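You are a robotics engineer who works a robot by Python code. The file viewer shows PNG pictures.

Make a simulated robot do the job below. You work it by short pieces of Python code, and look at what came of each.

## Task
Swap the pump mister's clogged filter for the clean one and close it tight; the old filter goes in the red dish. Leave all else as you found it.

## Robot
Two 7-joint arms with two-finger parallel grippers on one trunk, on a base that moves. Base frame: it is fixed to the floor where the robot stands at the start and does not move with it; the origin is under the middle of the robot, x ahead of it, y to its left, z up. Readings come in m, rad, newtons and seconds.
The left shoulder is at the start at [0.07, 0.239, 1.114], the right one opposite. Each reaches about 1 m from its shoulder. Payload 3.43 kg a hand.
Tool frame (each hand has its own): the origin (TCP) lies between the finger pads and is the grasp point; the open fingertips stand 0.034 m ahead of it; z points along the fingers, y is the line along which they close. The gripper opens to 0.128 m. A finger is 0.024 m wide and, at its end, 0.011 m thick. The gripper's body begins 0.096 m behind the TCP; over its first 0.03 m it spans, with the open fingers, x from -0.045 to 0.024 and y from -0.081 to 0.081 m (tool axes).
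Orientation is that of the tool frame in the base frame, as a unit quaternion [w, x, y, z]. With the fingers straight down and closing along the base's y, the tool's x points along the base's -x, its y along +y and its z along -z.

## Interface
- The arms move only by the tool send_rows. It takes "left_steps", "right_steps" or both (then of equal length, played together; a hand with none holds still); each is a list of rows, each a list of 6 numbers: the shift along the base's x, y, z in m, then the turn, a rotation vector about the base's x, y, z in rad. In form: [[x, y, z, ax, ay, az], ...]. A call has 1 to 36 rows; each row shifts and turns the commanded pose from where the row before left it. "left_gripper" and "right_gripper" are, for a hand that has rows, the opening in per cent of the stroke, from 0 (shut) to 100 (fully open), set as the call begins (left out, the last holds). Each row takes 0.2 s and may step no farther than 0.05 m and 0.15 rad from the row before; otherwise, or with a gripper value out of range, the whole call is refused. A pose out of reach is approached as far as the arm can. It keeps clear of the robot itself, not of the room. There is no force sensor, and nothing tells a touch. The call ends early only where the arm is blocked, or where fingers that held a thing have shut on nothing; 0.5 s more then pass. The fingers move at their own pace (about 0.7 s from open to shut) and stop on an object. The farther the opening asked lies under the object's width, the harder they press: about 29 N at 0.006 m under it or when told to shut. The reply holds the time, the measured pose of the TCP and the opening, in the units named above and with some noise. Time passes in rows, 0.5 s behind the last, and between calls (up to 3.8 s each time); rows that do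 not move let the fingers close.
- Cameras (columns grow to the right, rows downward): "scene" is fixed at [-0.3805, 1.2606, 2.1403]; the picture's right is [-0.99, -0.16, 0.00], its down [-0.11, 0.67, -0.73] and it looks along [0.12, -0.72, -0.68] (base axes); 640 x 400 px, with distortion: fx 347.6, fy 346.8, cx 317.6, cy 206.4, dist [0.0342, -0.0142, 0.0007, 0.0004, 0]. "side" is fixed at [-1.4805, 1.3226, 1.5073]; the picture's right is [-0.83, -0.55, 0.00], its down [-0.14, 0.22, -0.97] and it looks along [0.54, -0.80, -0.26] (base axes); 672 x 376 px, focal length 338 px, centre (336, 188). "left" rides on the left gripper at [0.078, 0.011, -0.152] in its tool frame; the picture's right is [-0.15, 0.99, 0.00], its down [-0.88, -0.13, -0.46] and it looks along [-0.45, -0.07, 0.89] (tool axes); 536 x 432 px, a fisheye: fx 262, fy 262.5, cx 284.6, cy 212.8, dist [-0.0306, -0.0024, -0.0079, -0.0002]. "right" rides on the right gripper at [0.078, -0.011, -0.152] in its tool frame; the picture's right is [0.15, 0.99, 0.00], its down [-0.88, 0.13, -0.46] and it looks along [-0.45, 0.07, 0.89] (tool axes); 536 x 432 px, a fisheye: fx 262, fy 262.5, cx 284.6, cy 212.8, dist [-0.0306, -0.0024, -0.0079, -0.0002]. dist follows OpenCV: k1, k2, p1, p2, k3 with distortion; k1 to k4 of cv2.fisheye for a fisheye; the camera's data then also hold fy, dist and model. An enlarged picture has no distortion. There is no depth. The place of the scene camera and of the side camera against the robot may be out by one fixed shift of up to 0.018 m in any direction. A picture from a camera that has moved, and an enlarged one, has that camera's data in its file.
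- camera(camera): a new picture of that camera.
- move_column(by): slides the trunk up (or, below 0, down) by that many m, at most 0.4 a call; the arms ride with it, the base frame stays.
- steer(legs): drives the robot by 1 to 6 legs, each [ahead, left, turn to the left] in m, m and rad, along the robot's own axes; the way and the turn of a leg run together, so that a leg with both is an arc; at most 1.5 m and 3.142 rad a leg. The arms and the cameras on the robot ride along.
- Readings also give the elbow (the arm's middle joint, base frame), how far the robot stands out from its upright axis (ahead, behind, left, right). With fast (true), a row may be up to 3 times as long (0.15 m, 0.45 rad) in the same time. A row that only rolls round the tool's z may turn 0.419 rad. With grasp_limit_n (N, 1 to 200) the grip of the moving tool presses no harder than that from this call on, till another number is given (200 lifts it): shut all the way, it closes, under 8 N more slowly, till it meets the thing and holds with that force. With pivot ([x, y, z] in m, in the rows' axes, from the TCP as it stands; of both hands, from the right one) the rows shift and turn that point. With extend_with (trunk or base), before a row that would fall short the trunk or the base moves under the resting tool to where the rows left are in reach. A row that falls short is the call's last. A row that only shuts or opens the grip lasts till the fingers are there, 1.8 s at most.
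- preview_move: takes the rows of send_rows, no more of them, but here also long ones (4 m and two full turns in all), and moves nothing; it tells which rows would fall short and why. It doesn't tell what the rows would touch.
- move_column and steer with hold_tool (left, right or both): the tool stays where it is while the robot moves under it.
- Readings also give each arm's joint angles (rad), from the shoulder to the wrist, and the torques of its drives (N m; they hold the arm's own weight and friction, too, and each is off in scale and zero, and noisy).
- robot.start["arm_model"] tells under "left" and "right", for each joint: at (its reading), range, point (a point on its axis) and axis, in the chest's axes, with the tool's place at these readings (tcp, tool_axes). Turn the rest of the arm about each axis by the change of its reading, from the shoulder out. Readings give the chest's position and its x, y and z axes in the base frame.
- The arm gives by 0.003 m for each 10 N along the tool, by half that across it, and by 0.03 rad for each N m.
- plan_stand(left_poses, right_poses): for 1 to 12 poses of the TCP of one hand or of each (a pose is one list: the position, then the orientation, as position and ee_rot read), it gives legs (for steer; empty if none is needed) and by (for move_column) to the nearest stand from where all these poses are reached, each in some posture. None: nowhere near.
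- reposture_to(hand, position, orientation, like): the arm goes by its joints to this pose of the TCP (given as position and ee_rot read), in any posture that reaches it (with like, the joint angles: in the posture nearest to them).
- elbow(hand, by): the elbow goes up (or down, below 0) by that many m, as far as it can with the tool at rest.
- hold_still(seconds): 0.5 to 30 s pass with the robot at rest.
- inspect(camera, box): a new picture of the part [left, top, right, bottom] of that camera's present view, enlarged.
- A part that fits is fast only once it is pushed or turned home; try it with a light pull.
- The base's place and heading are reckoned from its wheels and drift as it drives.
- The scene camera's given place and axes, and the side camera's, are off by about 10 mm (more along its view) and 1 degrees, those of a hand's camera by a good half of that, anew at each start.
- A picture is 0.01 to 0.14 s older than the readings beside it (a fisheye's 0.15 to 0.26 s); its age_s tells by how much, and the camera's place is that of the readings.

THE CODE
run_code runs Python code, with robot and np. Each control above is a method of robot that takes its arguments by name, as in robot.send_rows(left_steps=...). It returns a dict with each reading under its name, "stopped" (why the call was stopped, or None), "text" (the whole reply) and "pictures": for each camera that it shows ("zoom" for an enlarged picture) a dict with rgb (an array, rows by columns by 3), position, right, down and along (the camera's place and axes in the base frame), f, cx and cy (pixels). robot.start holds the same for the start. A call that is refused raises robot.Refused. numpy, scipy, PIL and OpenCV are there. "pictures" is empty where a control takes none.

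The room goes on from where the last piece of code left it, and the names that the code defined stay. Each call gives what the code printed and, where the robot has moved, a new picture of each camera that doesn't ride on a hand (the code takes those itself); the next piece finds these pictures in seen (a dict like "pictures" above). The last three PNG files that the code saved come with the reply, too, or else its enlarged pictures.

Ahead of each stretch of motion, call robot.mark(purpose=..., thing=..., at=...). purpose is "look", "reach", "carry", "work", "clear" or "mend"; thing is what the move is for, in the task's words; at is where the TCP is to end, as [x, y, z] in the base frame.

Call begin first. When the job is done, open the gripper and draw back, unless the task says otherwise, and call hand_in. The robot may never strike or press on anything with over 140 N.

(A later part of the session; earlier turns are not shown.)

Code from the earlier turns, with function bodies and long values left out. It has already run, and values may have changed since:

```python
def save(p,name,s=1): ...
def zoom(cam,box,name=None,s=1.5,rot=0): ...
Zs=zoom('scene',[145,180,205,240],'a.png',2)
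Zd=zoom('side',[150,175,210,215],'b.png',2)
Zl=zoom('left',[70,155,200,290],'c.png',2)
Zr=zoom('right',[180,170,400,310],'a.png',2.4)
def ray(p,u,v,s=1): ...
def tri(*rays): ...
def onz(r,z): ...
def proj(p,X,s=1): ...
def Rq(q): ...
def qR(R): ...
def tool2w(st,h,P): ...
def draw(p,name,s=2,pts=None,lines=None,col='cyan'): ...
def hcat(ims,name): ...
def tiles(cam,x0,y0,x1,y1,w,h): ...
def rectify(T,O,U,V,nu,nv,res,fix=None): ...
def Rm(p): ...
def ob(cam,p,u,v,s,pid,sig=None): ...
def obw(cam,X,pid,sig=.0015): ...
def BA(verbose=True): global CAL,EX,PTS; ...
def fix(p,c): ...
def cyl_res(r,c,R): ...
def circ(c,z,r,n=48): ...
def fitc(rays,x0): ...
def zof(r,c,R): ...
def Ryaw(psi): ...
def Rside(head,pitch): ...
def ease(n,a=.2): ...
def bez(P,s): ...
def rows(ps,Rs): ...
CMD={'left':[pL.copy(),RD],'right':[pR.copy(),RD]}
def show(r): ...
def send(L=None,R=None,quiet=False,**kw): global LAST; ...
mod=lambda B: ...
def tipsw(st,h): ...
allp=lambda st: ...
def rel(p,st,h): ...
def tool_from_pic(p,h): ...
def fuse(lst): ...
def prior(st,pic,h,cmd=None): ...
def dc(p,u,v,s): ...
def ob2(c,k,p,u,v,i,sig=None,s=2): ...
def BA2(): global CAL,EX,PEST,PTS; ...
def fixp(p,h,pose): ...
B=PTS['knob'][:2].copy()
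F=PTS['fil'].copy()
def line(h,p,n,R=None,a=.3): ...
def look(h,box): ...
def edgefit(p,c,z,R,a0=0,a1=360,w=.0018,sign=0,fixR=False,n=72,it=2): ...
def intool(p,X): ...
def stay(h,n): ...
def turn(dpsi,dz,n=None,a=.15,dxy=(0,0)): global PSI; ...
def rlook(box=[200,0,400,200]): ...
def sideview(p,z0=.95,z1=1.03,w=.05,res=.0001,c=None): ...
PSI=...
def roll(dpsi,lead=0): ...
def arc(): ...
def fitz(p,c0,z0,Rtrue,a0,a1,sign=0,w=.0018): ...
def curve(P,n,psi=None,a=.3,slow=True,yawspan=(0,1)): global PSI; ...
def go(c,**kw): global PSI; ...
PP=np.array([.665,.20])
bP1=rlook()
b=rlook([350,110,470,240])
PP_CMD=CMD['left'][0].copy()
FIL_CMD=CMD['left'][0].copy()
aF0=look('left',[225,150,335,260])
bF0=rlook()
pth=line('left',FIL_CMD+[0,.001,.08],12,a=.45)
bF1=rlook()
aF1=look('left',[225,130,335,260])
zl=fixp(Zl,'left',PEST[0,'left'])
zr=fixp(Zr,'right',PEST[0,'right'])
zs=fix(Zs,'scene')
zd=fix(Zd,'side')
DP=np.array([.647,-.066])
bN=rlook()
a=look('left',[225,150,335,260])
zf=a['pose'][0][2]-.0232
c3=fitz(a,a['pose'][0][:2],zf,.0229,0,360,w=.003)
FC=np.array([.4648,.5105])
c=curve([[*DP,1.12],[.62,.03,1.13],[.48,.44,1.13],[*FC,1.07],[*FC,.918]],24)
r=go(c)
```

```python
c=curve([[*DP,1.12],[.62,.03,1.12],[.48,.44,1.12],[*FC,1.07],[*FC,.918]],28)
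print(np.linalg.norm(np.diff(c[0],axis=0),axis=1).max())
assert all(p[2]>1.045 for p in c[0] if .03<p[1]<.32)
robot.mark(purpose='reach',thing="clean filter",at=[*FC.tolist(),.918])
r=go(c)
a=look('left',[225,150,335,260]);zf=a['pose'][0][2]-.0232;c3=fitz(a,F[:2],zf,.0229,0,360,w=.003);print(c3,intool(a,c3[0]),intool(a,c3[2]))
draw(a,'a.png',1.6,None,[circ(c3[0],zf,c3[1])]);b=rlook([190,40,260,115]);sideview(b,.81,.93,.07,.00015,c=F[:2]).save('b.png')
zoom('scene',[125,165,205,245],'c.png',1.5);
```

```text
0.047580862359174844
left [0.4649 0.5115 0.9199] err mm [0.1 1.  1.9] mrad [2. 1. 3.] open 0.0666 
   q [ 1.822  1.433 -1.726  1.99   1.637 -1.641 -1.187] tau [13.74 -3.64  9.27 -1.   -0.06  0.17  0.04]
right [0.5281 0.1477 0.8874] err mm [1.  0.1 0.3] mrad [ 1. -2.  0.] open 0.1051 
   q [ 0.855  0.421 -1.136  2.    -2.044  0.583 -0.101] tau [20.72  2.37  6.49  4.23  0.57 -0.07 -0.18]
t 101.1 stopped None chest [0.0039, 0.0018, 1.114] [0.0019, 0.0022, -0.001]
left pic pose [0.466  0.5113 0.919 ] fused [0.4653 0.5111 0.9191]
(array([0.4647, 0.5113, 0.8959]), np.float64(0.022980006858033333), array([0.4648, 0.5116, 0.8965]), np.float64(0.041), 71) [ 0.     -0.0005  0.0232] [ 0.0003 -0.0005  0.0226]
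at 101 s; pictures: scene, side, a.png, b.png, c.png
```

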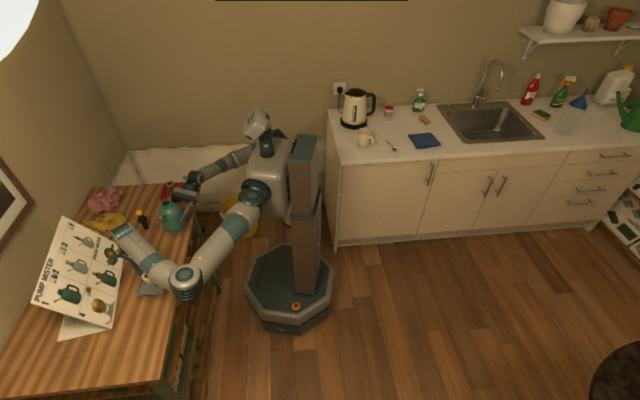

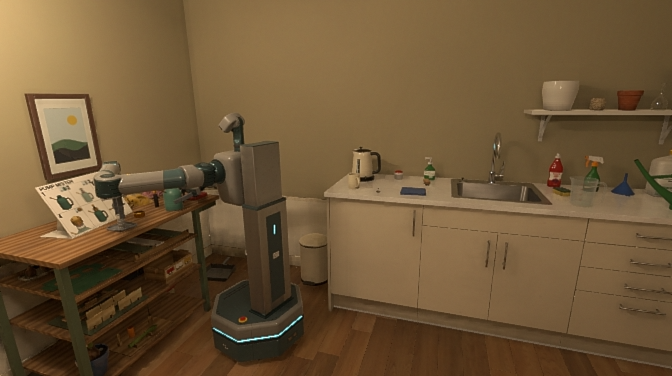

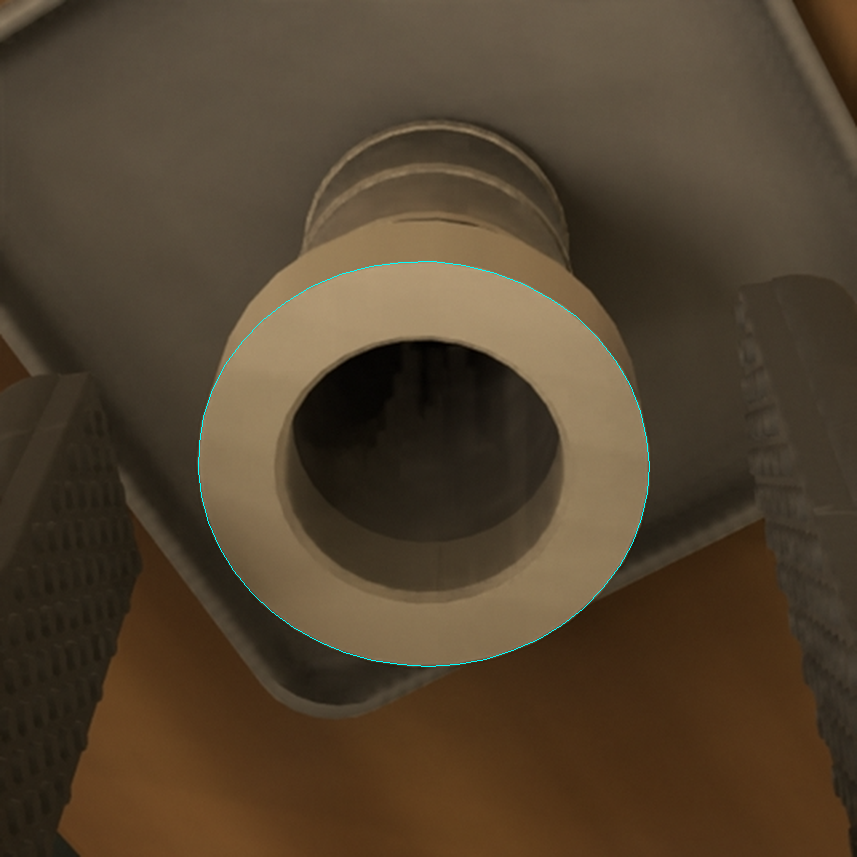

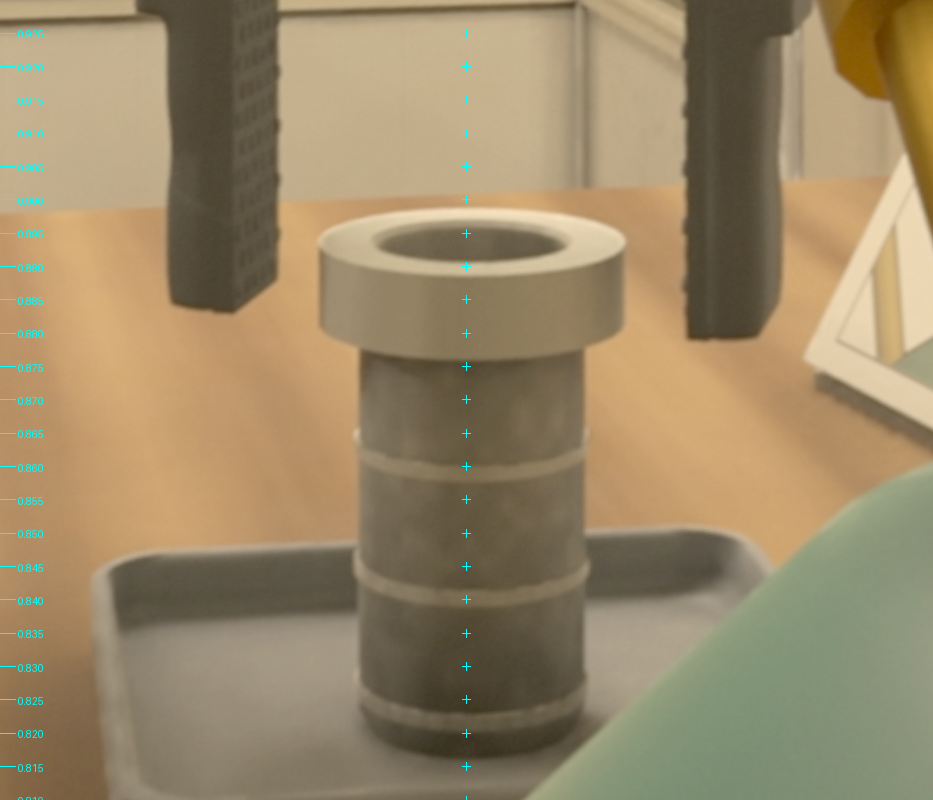

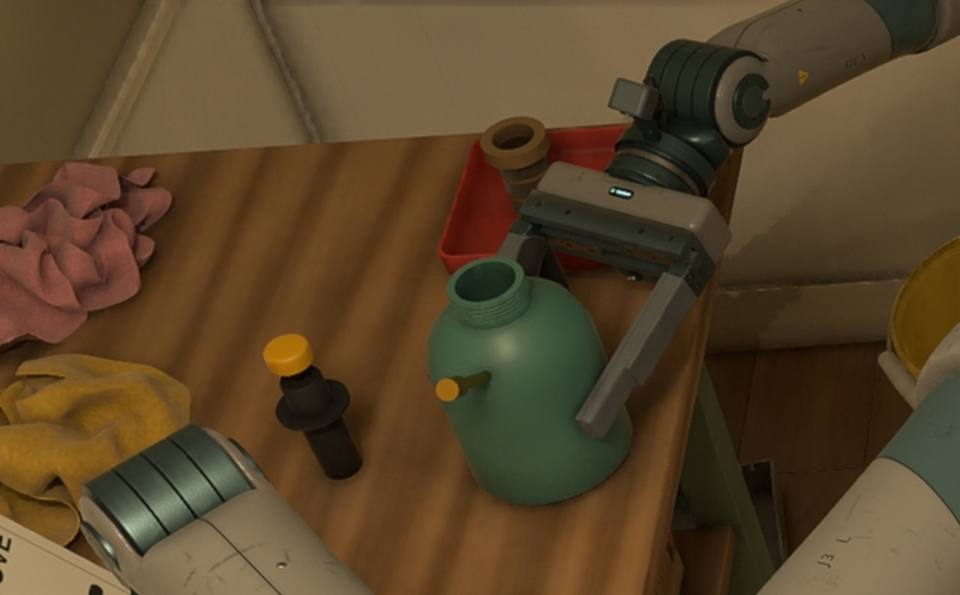

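```python
r=send(line('left',CMD['left'][0]+[-.0003,0,.0018],1),quiet=True)
r=send(stay('left',1),left_gripper=0)
assert .043<r['left_opening']<.0465
HC=np.array([.5298,.1625])
c=curve([[*FC,1.10],[.475,.46,1.13],[.52,.21,1.135],[*HC,1.088]],20)
print(np.array(c[0]).round(3),np.linalg.norm(np.diff(c[0],axis=0),axis=1).max())
assert all(p[2]-.097>1.0 for p in c[0] if .22<p[1]<.31)
robot.mark(purpose='carry',thing="clean filter into the pump mister",at=[*HC.tolist(),1.014])
r=go(c)
a=look('left',[225,130,335,260]);zf=a['pose'][0][2]-.0238;c3=fitz(a,a['pose'][0][:2],zf,.0229,0,360,w=.003);print(c3,intool(a,c3[0]),intool(a,c3[2]))
cn=fitz(a,B,.980,.0188,*[np.degrees(PSI)+180+k for k in(-85,85)],sign=1);print('neck',cn)
zb=zf-.0665;cb=fitz(a,c3[0],zb,.0173,*[np.degrees(PSI)+180+k for k in(-70,70)],sign=-1);print('low rib',cb)
draw(a,'a.png',1.8,None,[circ(c3[0],zf,c3[1]),circ(cn[0],.98,cn[1]),circ(cb[0],zb,cb[1])]);sideview(rlook()).save('b.png')
```

```text
left [0.4645 0.5102 0.9217] err mm [ 0.  -0.3  1.9] mrad [-3.  0.  0.] open 0.0444 
   q [ 1.822  1.433 -1.723  1.99   1.642 -1.644 -1.187] tau [13.42 -3.54 10.05 -1.17 -0.03  0.04 -0.04]
right [0.528  0.1479 0.8874] err mm [0.9 0.3 0.3] mrad [ 1. -2.  0.] open 0.1051 
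   q [ 0.855  0.421 -1.136  2.    -2.044  0.583 -0.101] tau [20.68  2.81  6.59  4.36  0.21  0.16 -0.01]
t 102.7 stopped None chest [0.0039, 0.0019, 1.114] [0.0019, 0.0022, -0.001]
[[0.464 0.51  0.92 ]
 [0.465 0.51  0.922]
 [0.465 0.51  0.928]
 [0.465 0.51  0.939]
 [0.465 0.509 0.957]
 [0.465 0.507 0.981]
 [0.466 0.501 1.011]
 [0.469 0.489 1.044]
 [0.473 0.466 1.073]
 [0.479 0.434 1.094]
 [0.486 0.396 1.108]
 [0.493 0.358 1.115]
 [0.5   0.319 1.118]
 [0.507 0.282 1.118]
 [0.514 0.248 1.115]
 [0.519 0.218 1.111]
 [0.523 0.195 1.105]
 [0.527 0.179 1.098]
 [0.529 0.169 1.093]
 [0.53  0.164 1.089]
 [0.53  0.162 1.088]] 0.040158636076530814
left [0.5297 0.1625 1.0892] err mm [-0.1  0.   1.2] mrad [-1.  2.  0.] open 0.0444 
   q [ 2.042  0.642 -1.616  1.881  2.004 -1.679 -0.489] tau [24.12 -2.22  8.83 -3.93 -0.07  0.16  0.13]
right [0.528  0.148  0.8874] err mm [0.9 0.4 0.3] mrad [ 1. -2.  2.] open 0.1051 
   q [ 0.855  0.419 -1.136  2.002 -2.049  0.586 -0.098] tau [20.86  3.08  6.86  4.    0.25  0.39  0.03]
t 107.1 stopped None chest [0.0046, 0.0005, 1.1144] [0.0019, 0.0022, -0.001]
left pic pose [0.5293 0.1616 1.0889] fused [0.5296 0.1622 1.0887]
(array([0.5295, 0.1628, 1.0649]), np.float64(0.02289787279206322), array([0.5295, 0.1628, 1.0649]), np.float64(0.054), 70) [ 0.0006 -0.0001  0.0238] [ 0.0006 -0.0001  0.0238]
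neck (array([0.5298, 0.1632, 0.98  ]), np.float64(0.01881421892777214), array([0.5298, 0.1633, 0.9802]), np.float64(0.005), 72)
low rib (array([0.5297, 0.1631, 0.9984]), np.float64(0.017326304819948388), array([0.5298, 0.1632, 0.9988]), np.float64(0.026), 72)
at 107 s; pictures: scene, side, a.png, b.png
```

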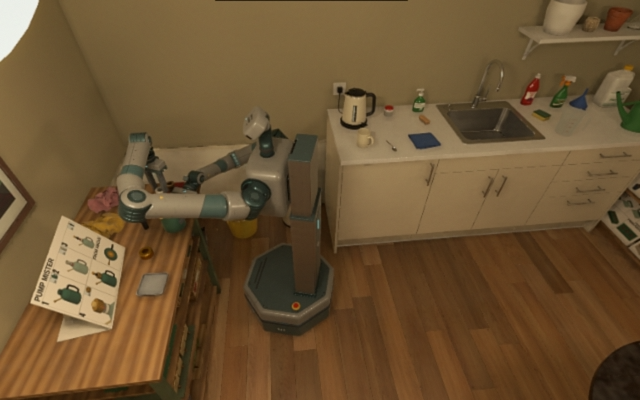

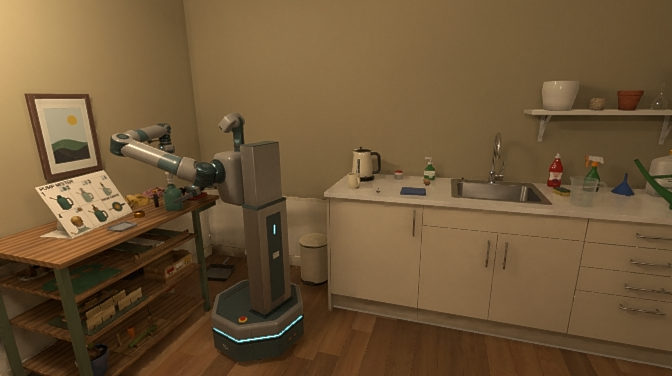

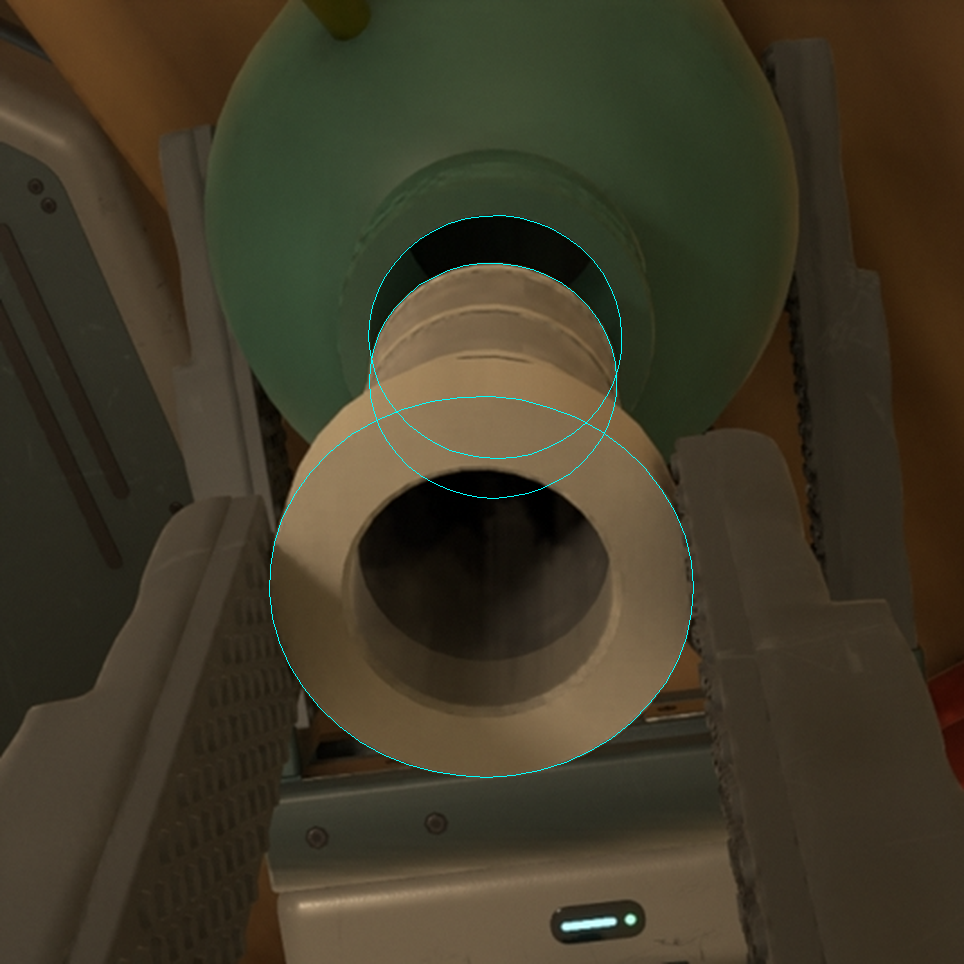

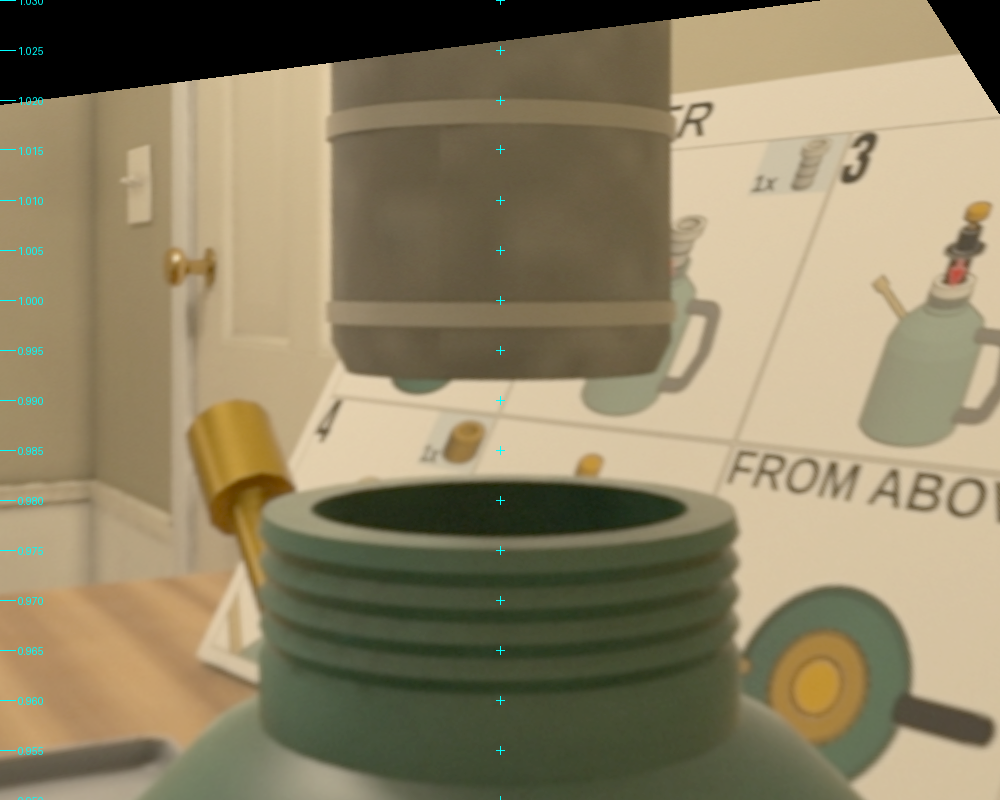

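```python
pth=line('left',[*HC,1.0118],12,a=.4);r=go((*pth,PSI))
b=rlook();hcat([sideview(x,w=.04) for x in(bF0,b)],'b.png')
a=look('left',[225,150,335,260]);zf=a['pose'][0][2]-.0238;c3=fitz(a,a['pose'][0][:2],zf,.0229,0,360,w=.003);print(c3,intool(a,c3[0]),intool(a,c3[2]))
```

```text
left [0.5283 0.1622 1.0168] err mm [-1.5 -0.3  5. ] mrad [-3.  0.  0.] open 0.0444 
   q [ 1.948  0.663 -1.672  1.97   1.892 -1.578 -0.45 ] tau [21.13 -2.06  6.81 -3.09  0.    0.29  0.01]
right [0.5279 0.1476 0.8874] err mm [0.8 0.  0.3] mrad [ 1. -2.  2.] open 0.1051 
   q [ 0.857  0.419 -1.136  2.002 -2.047  0.586 -0.098] tau [21.4   2.48  6.59  3.98  0.5   0.05 -0.08]
t 109.5 stopped None chest [0.0043, 0.0004, 1.1141] [0.0019, 0.0022, -0.001]
left pic pose [0.5299 0.1623 1.0168] fused [0.5293 0.1623 1.0154]
(array([0.5292, 0.1629, 0.9916]), np.float64(0.022891510750939054), array([0.5292, 0.1629, 0.9915]), np.float64(0.045), 70) [ 0.0006 -0.0001  0.0238] [ 0.0006 -0.0001  0.0239]
at 110 s; pictures: scene, side, b.png
```

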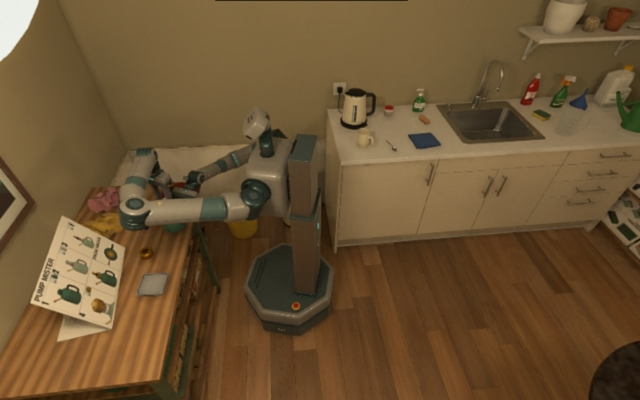

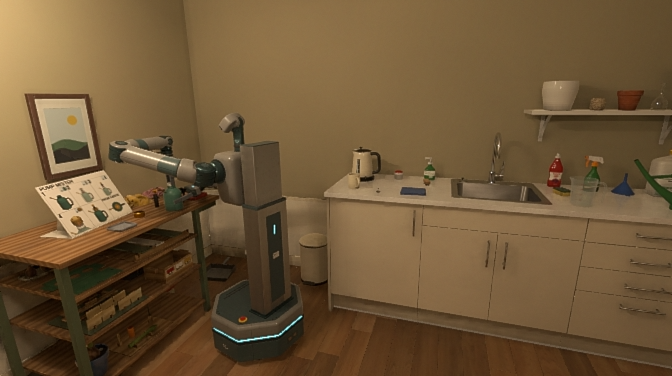

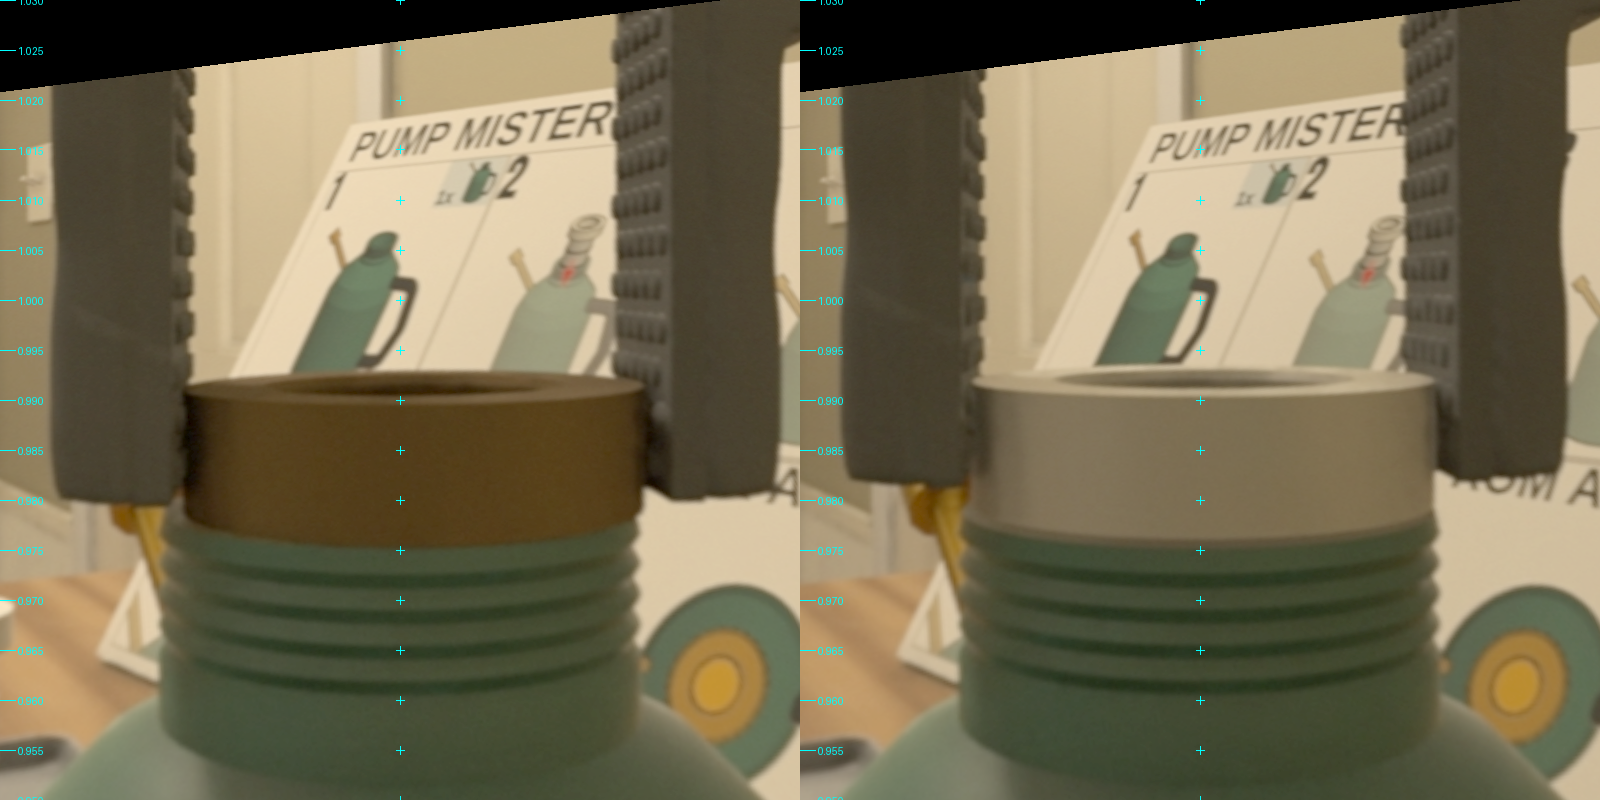

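```python
b=rlook([262,30,352,110]);sideview(b,.965,1.0,.035,.00005).save('b.png')
sideview(bF0,.965,1.0,.035,.00005).save('a.png');sideview(bP1,.965,1.0,.035,.00005).save('c.png')
```

```text
at 110 s; pictures: b.png, a.png, c.png
```

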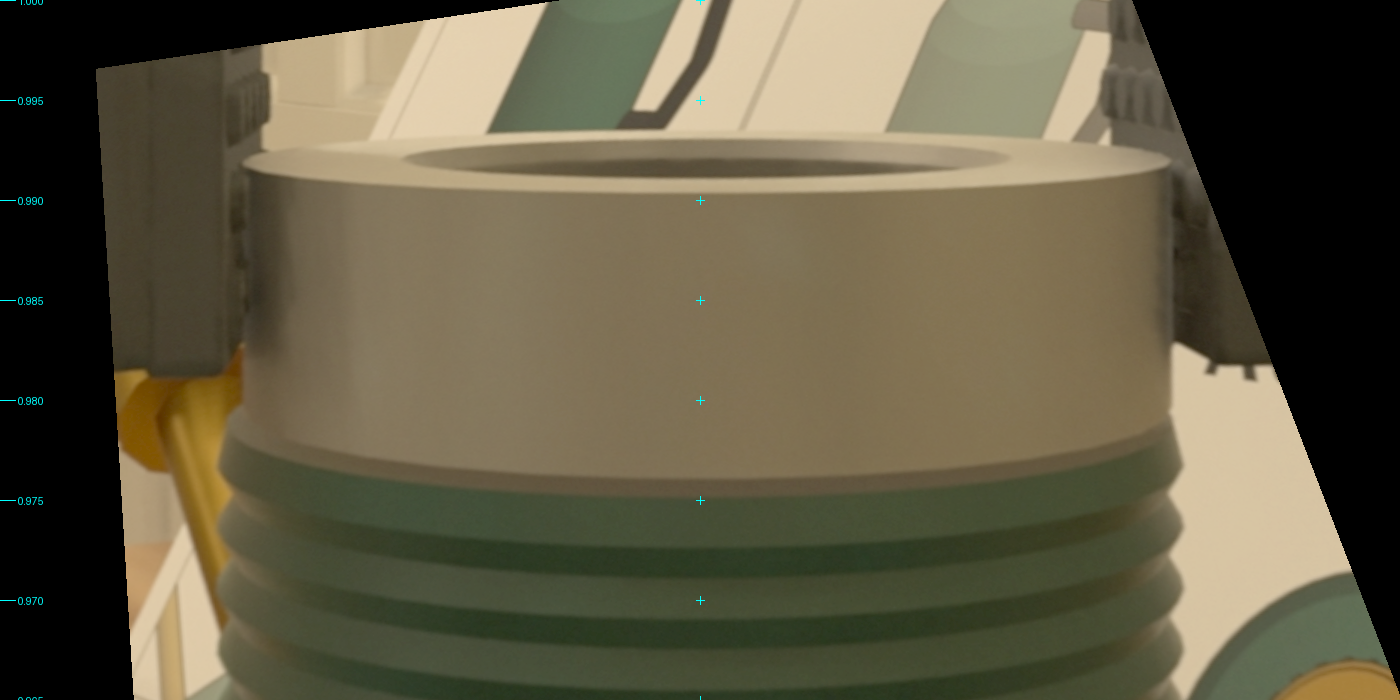

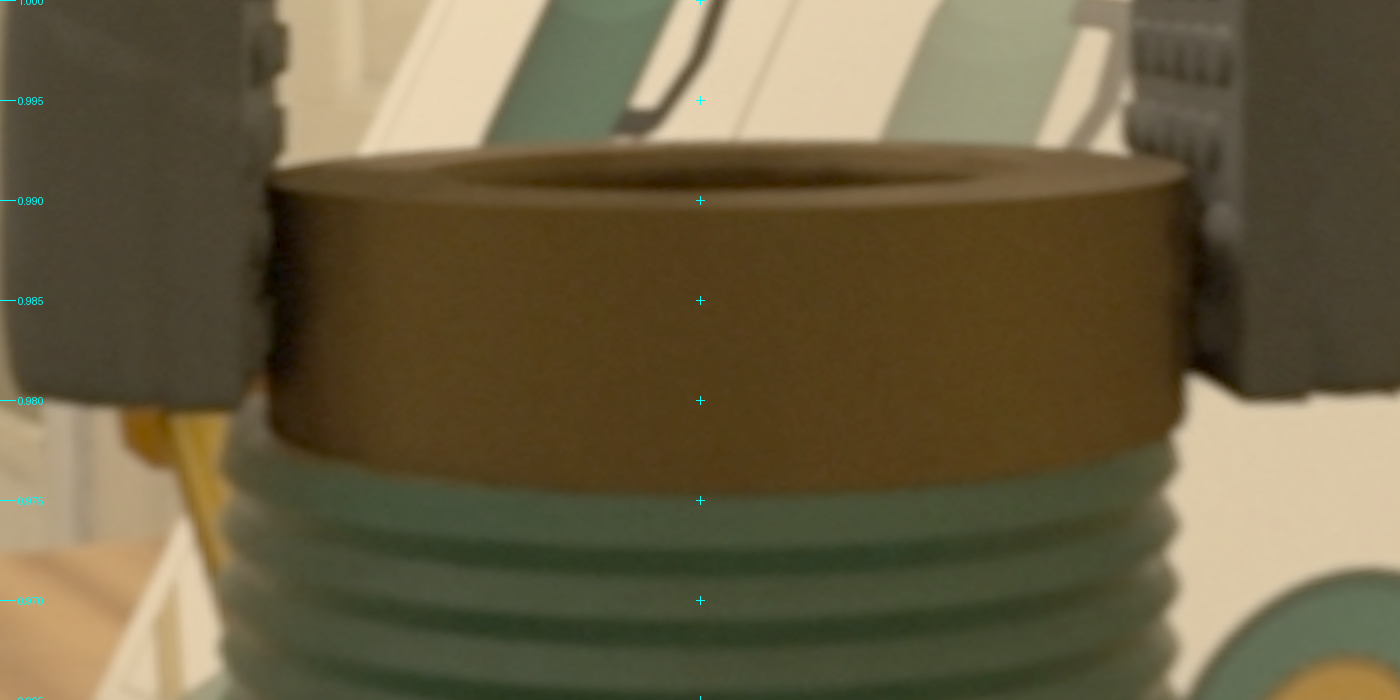

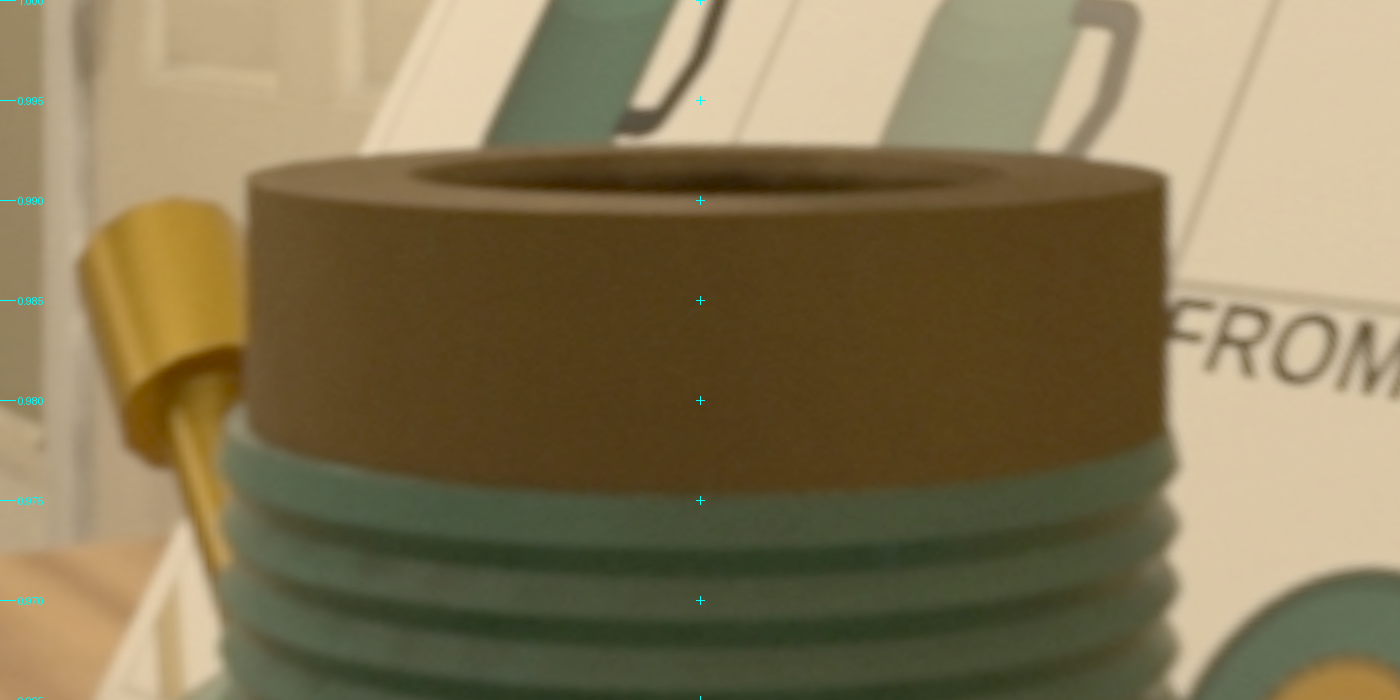

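```python
robot.mark(purpose='work',thing="clean filter",at=[*HC.tolist(),1.009])
r=send(line('left',[*HC,1.0088],3))
b=rlook([262,30,352,110]);sideview(b,.965,1.0,.035,.00005).save('b.png')
```

```text
left [0.5283 0.1621 1.0168] err mm [-1.5 -0.4  8. ] mrad [-3.  0.  0.] open 0.0444 
   q [ 1.946  0.663 -1.672  1.969  1.89  -1.578 -0.452] tau [17.69 -2.01  4.72 -2.04 -0.08  0.16  0.08]
right [0.5279 0.1476 0.8874] err mm [0.8 0.  0.3] mrad [ 1. -2.  0.] open 0.1051 
   q [ 0.857  0.419 -1.138  2.    -2.046  0.586 -0.099] tau [20.09  2.84  6.81  4.49  0.39 -0.16 -0.18]
t 110.2 stopped None chest [0.004, 0.0002, 1.1138] [0.0019, 0.0022, -0.001]
at 110 s; pictures: scene, side, b.png
```

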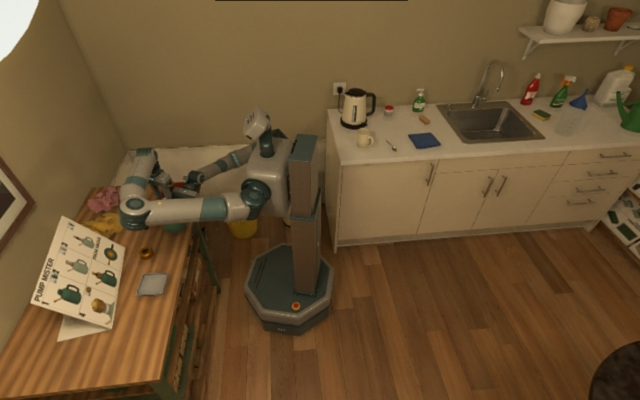

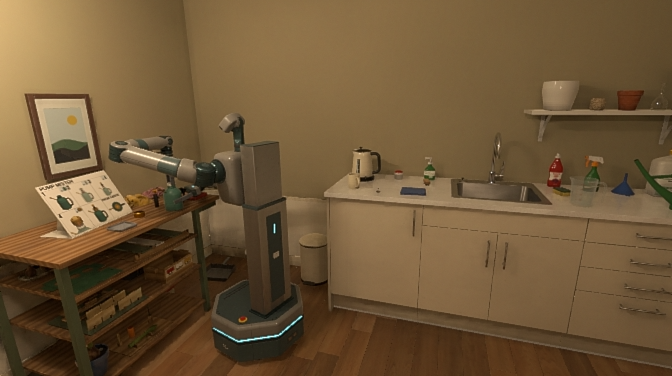

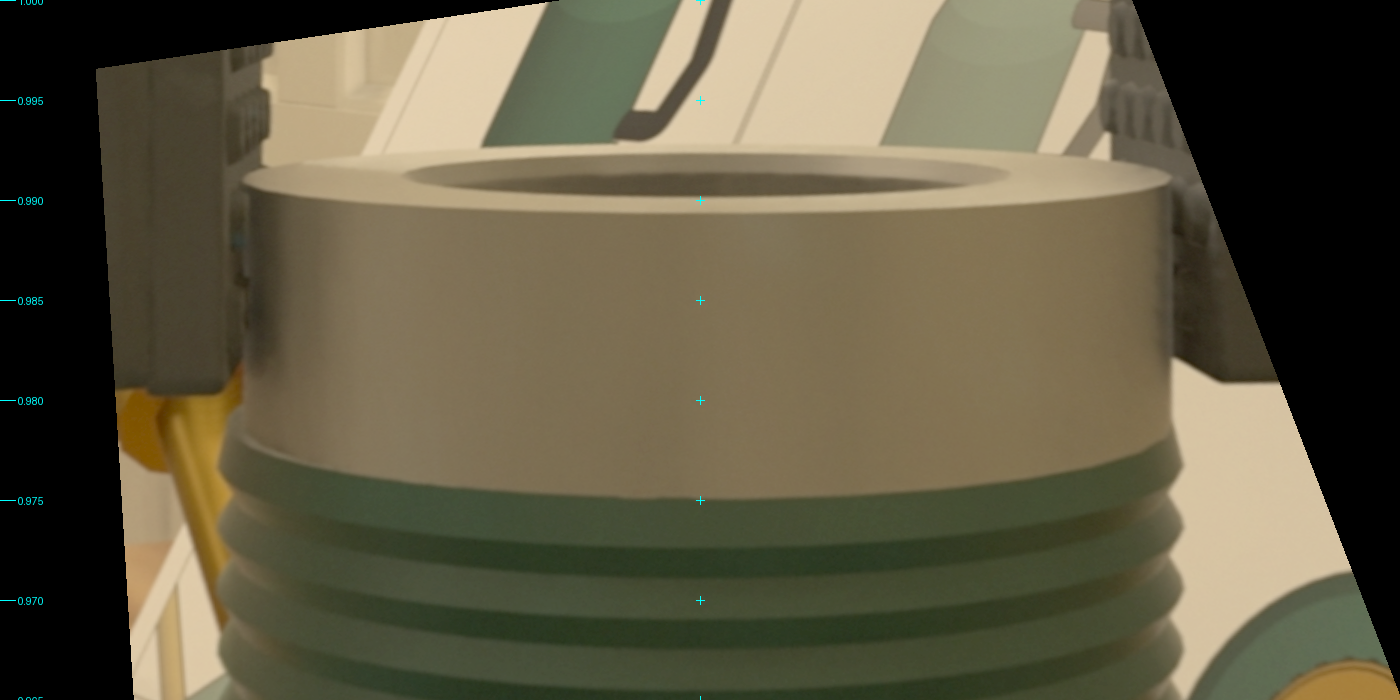

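```python
robot.mark(purpose='clear',thing="clean filter",at=[*HC.tolist(),1.0145])
r=send(line('left',[*HC,1.0145],2),quiet=True)
r=send(stay('left',1),left_gripper=50)
b=rlook([262,30,352,110]);sideview(b,.965,1.0,.035,.00005).save('b.png')
def pad(c,k=1): return (list(c[0])+[c[0][-1]]*k,list(c[1])+[c[1][-1]]*k,*c[2:])
c=curve([[*HC,1.10],[.65,.196,1.08],[*PP,1.06],PP_CMD+[0,0,.0003]],15)
print(np.array(c[0]).round(3))
robot.mark(purpose='reach',thing="pump mister's pump",at=PP_CMD.tolist())
r=go(pad(c))
a=look('left',[225,130,335,260]);x=np.degrees(PSI);zk=a['pose'][0][2]+.0085
c2=fitz(a,a['pose'][0][:2],zk,.0136,x-90,x+90,w=.003);print(c2,intool(a,c2[0]));draw(a,'a.png',1.6,None,[circ(c2[0],zk,c2[1])])
sideview(rlook()).save('c.png')
```

```text
left [0.5295 0.1638 1.0158] err mm [-0.3  1.3  1.3] mrad [-1.  2.  0.] open 0.0645 
   q [ 1.944  0.665 -1.67   1.972  1.89  -1.578 -0.45 ] tau [24.78 -1.16  9.13 -3.18 -0.04  0.11  0.08]
right [0.5279 0.1475 0.8874] err mm [ 0.8 -0.1  0.3] mrad [ 1. -2.  0.] open 0.1051 
   q [ 0.857  0.419 -1.136  2.004 -2.049  0.588 -0.096] tau [21.16  2.7   6.72  3.83  0.32  0.13 -0.08]
t 111.4 stopped None chest [0.0031, 0.0016, 1.1126] [0.0019, 0.0022, -0.001]
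[[0.53  0.162 1.014]
 [0.53  0.163 1.016]
 [0.53  0.163 1.023]
 [0.533 0.163 1.036]
 [0.543 0.166 1.053]
 [0.563 0.172 1.067]
 [0.591 0.179 1.072]
 [0.619 0.187 1.065]
 [0.643 0.194 1.046]
 [0.656 0.198 1.019]
 [0.662 0.199 0.991]
 [0.664 0.2   0.965]
 [0.665 0.2   0.946]
 [0.665 0.2   0.932]
 [0.665 0.2   0.926]
 [0.665 0.2   0.924]]
left [0.6654 0.2007 0.9253] err mm [0.4 0.7 1.6] mrad [-1.  2.  0.] open 0.0645 
   q [ 1.763  0.595 -1.742  1.555  1.73  -1.51  -0.803] tau [28.57 -1.34  9.58 -1.76 -0.1   0.1   0.13]
right [0.528  0.1475 0.8874] err mm [ 0.9 -0.1  0.3] mrad [ 1. -2.  0.] open 0.1051 
   q [ 0.855  0.419 -1.136  2.004 -2.051  0.588 -0.096] tau [21.02  3.    6.87  4.    0.25  0.4   0.06]
t 114.9 stopped None chest [0.0035, 0.0015, 1.1131] [0.0019, 0.0022, -0.001]
left pic pose [0.6651 0.2003 0.9257] fused [0.6652 0.2004 0.925 ]
(array([0.6641, 0.201 , 0.9335]), np.float64(0.013500281361997482), array([0.6638, 0.2004, 0.9324]), np.float64(0.097), 72) [ 0.0004 -0.0012 -0.0085]
at 115 s; pictures: scene, side, b.png, a.png, c.png
```

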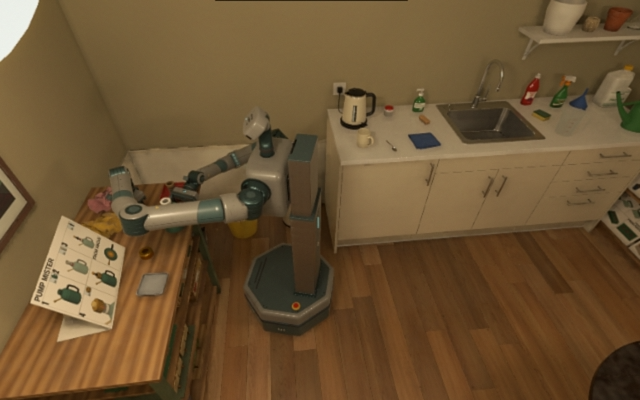

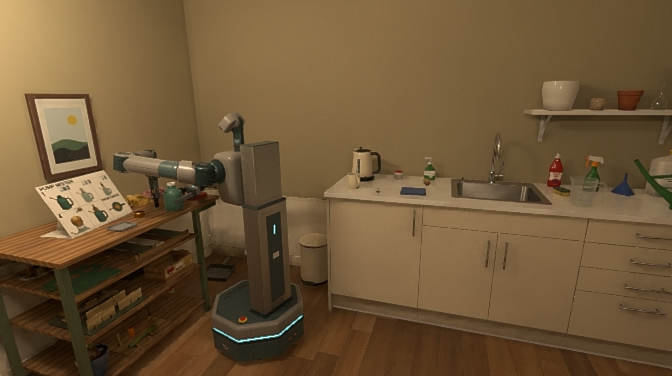

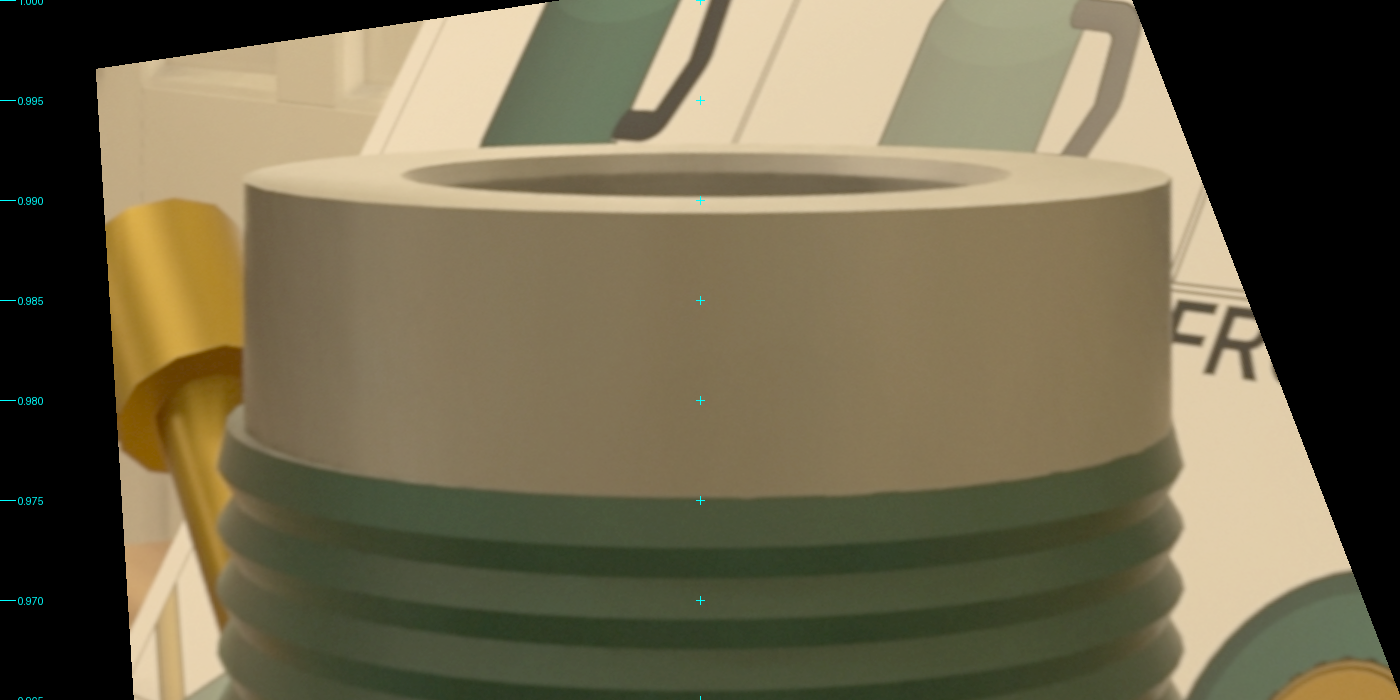

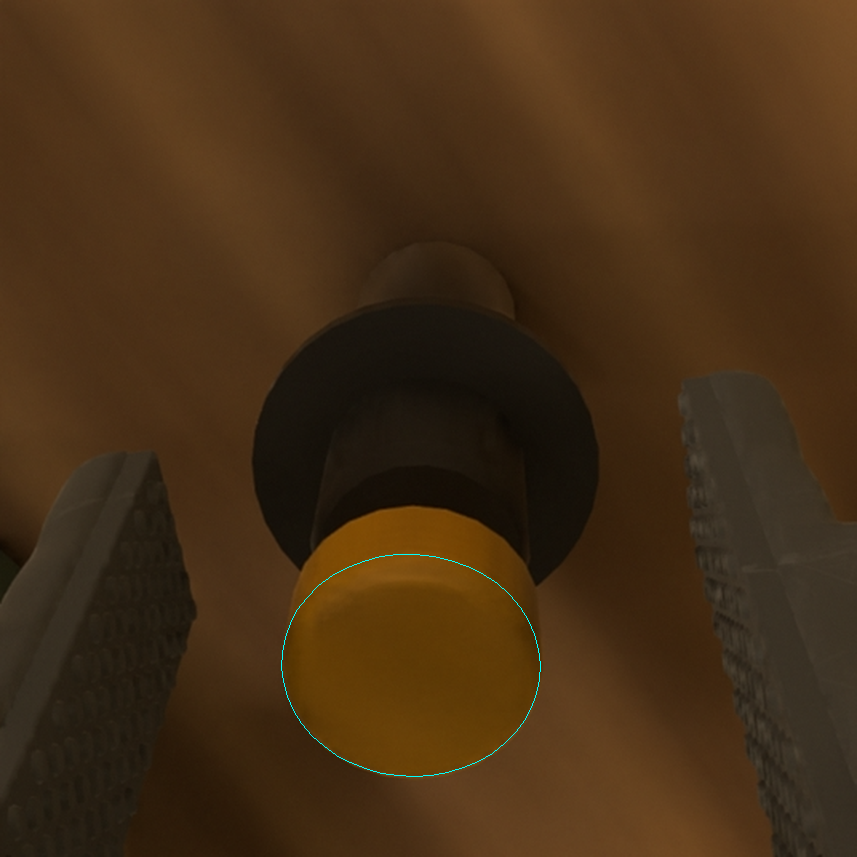

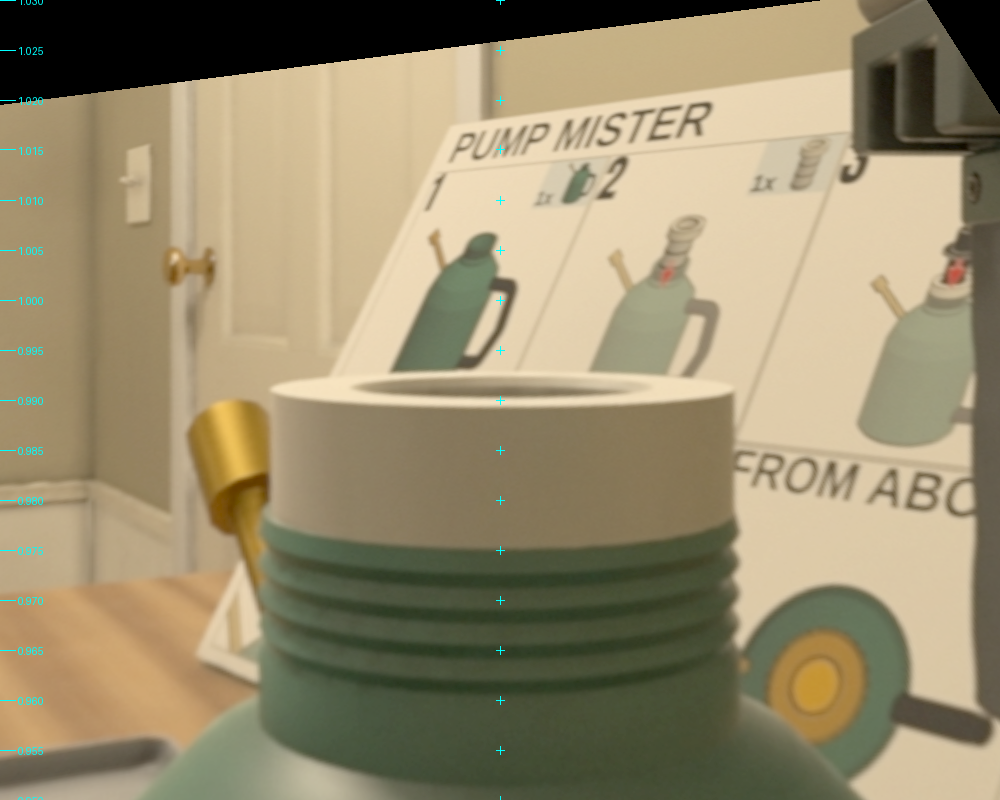

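```python
r=send(stay('left',1),left_gripper=0);assert .024<r['left_opening']<.028
HP2=np.array([.5300,.1626])
c=curve([[*PP,1.06],[.66,.199,1.14],[.56,.171,1.145],[*HP2,1.105]],16)
print(np.array(c[0]).round(3))
robot.mark(purpose='carry',thing="pump mister's pump",at=[*HP2.tolist(),1.034])
r=go(pad(c))
a=look('left',[235,135,325,255]);x=np.degrees(PSI);zk=a['pose'][0][2]+.0085
c2=fitz(a,a['pose'][0][:2],zk,.0136,x-90,x+90,w=.003);print('knob',c2,intool(a,c2[0]))
cn=fitz(a,B,.992,.0142,x+180-70,x+180+70,sign=1);print('bore',cn)
co=fitz(a,B,.992,.0229,x+180-95,x+180+95,sign=-1,w=.0012);print('rim',co)
zb=1.0035;cb=fitz(a,B,zb,.013,x+180-55,x+180+55,sign=-1);print('tube',cb)
draw(a,'a.png',1.8,None,[circ(c2[0],zk,c2[1]),circ(cn[0],.992,cn[1]),circ(co[0],.992,co[1]),circ(cb[0],zb,cb[1])]);sideview(rlook()).save('b.png')
```

```text
left [0.6654 0.201  0.9253] err mm [0.4 1.  1.6] mrad [-4.  2.  0.] open 0.026 
   q [ 1.761  0.597 -1.74   1.553  1.73  -1.51  -0.805] tau [28.93 -0.9   9.46 -1.82  0.05  0.04  0.09]
right [0.5279 0.1475 0.8874] err mm [ 0.8 -0.1  0.3] mrad [ 1. -2.  0.] open 0.1051 
   q [ 0.855  0.419 -1.136  2.004 -2.051  0.588 -0.096] tau [20.82  2.89  7.31  4.15  0.09  0.3   0.09]
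t 115.6 stopped None chest [0.0035, 0.0015, 1.1131] [0.0019, 0.0022, -0.001]
[[0.665 0.2   0.924]
 [0.665 0.2   0.925]
 [0.665 0.2   0.932]
 [0.665 0.2   0.944]
 [0.665 0.2   0.962]
 [0.664 0.2   0.986]
 [0.662 0.199 1.014]
 [0.657 0.198 1.044]
 [0.648 0.196 1.074]
 [0.633 0.191 1.1  ]
 [0.61  0.185 1.119]
 [0.584 0.178 1.126]
 [0.561 0.171 1.124]
 [0.545 0.167 1.118]
 [0.535 0.164 1.111]
 [0.531 0.163 1.106]
 [0.53  0.163 1.105]]
left [0.5295 0.1636 1.1073] err mm [-0.5  1.   2.3] mrad [-1.  4.  0.] open 0.026 
   q [ 2.07   0.635 -1.611  1.854  2.03  -1.7   -0.501] tau [23.79 -2.02  8.38 -4.51 -0.11  0.16  0.06]
right [0.528  0.1475 0.8874] err mm [ 0.9 -0.1  0.3] mrad [ 1. -2.  2.] open 0.1051 
   q [ 0.855  0.419 -1.136  2.002 -2.049  0.586 -0.098] tau [21.02  2.97  6.8   3.85  0.38  0.21 -0.1 ]
t 119.2 stopped None chest [0.0046, 0.0001, 1.1142] [0.0019, 0.0022, -0.001]
left pic pose [0.5297 0.1607 1.1065] fused [0.5297 0.1623 1.1064]
knob (array([0.5294, 0.1623, 1.1149]), np.float64(0.013433321369234747), array([0.529 , 0.1612, 1.1131]), np.float64(0.064), 72) [-0.0001 -0.0003 -0.0085]
bore (array([0.5299, 0.1629, 0.992 ]), np.float64(0.01416391972411702), array([0.5298, 0.1627, 0.9913]), np.float64(0.029), 72)
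rim (array([0.5298, 0.1625, 0.992 ]), np.float64(0.022916207250455), array([0.5298, 0.1626, 0.9922]), np.float64(0.057), 60)
tube (array([0.5288, 0.1631, 1.0035]), np.float64(0.013052070247371046), array([0.5289, 0.1635, 1.0045]), np.float64(0.042), 72)
at 119 s; pictures: scene, side, a.png, b.png
```

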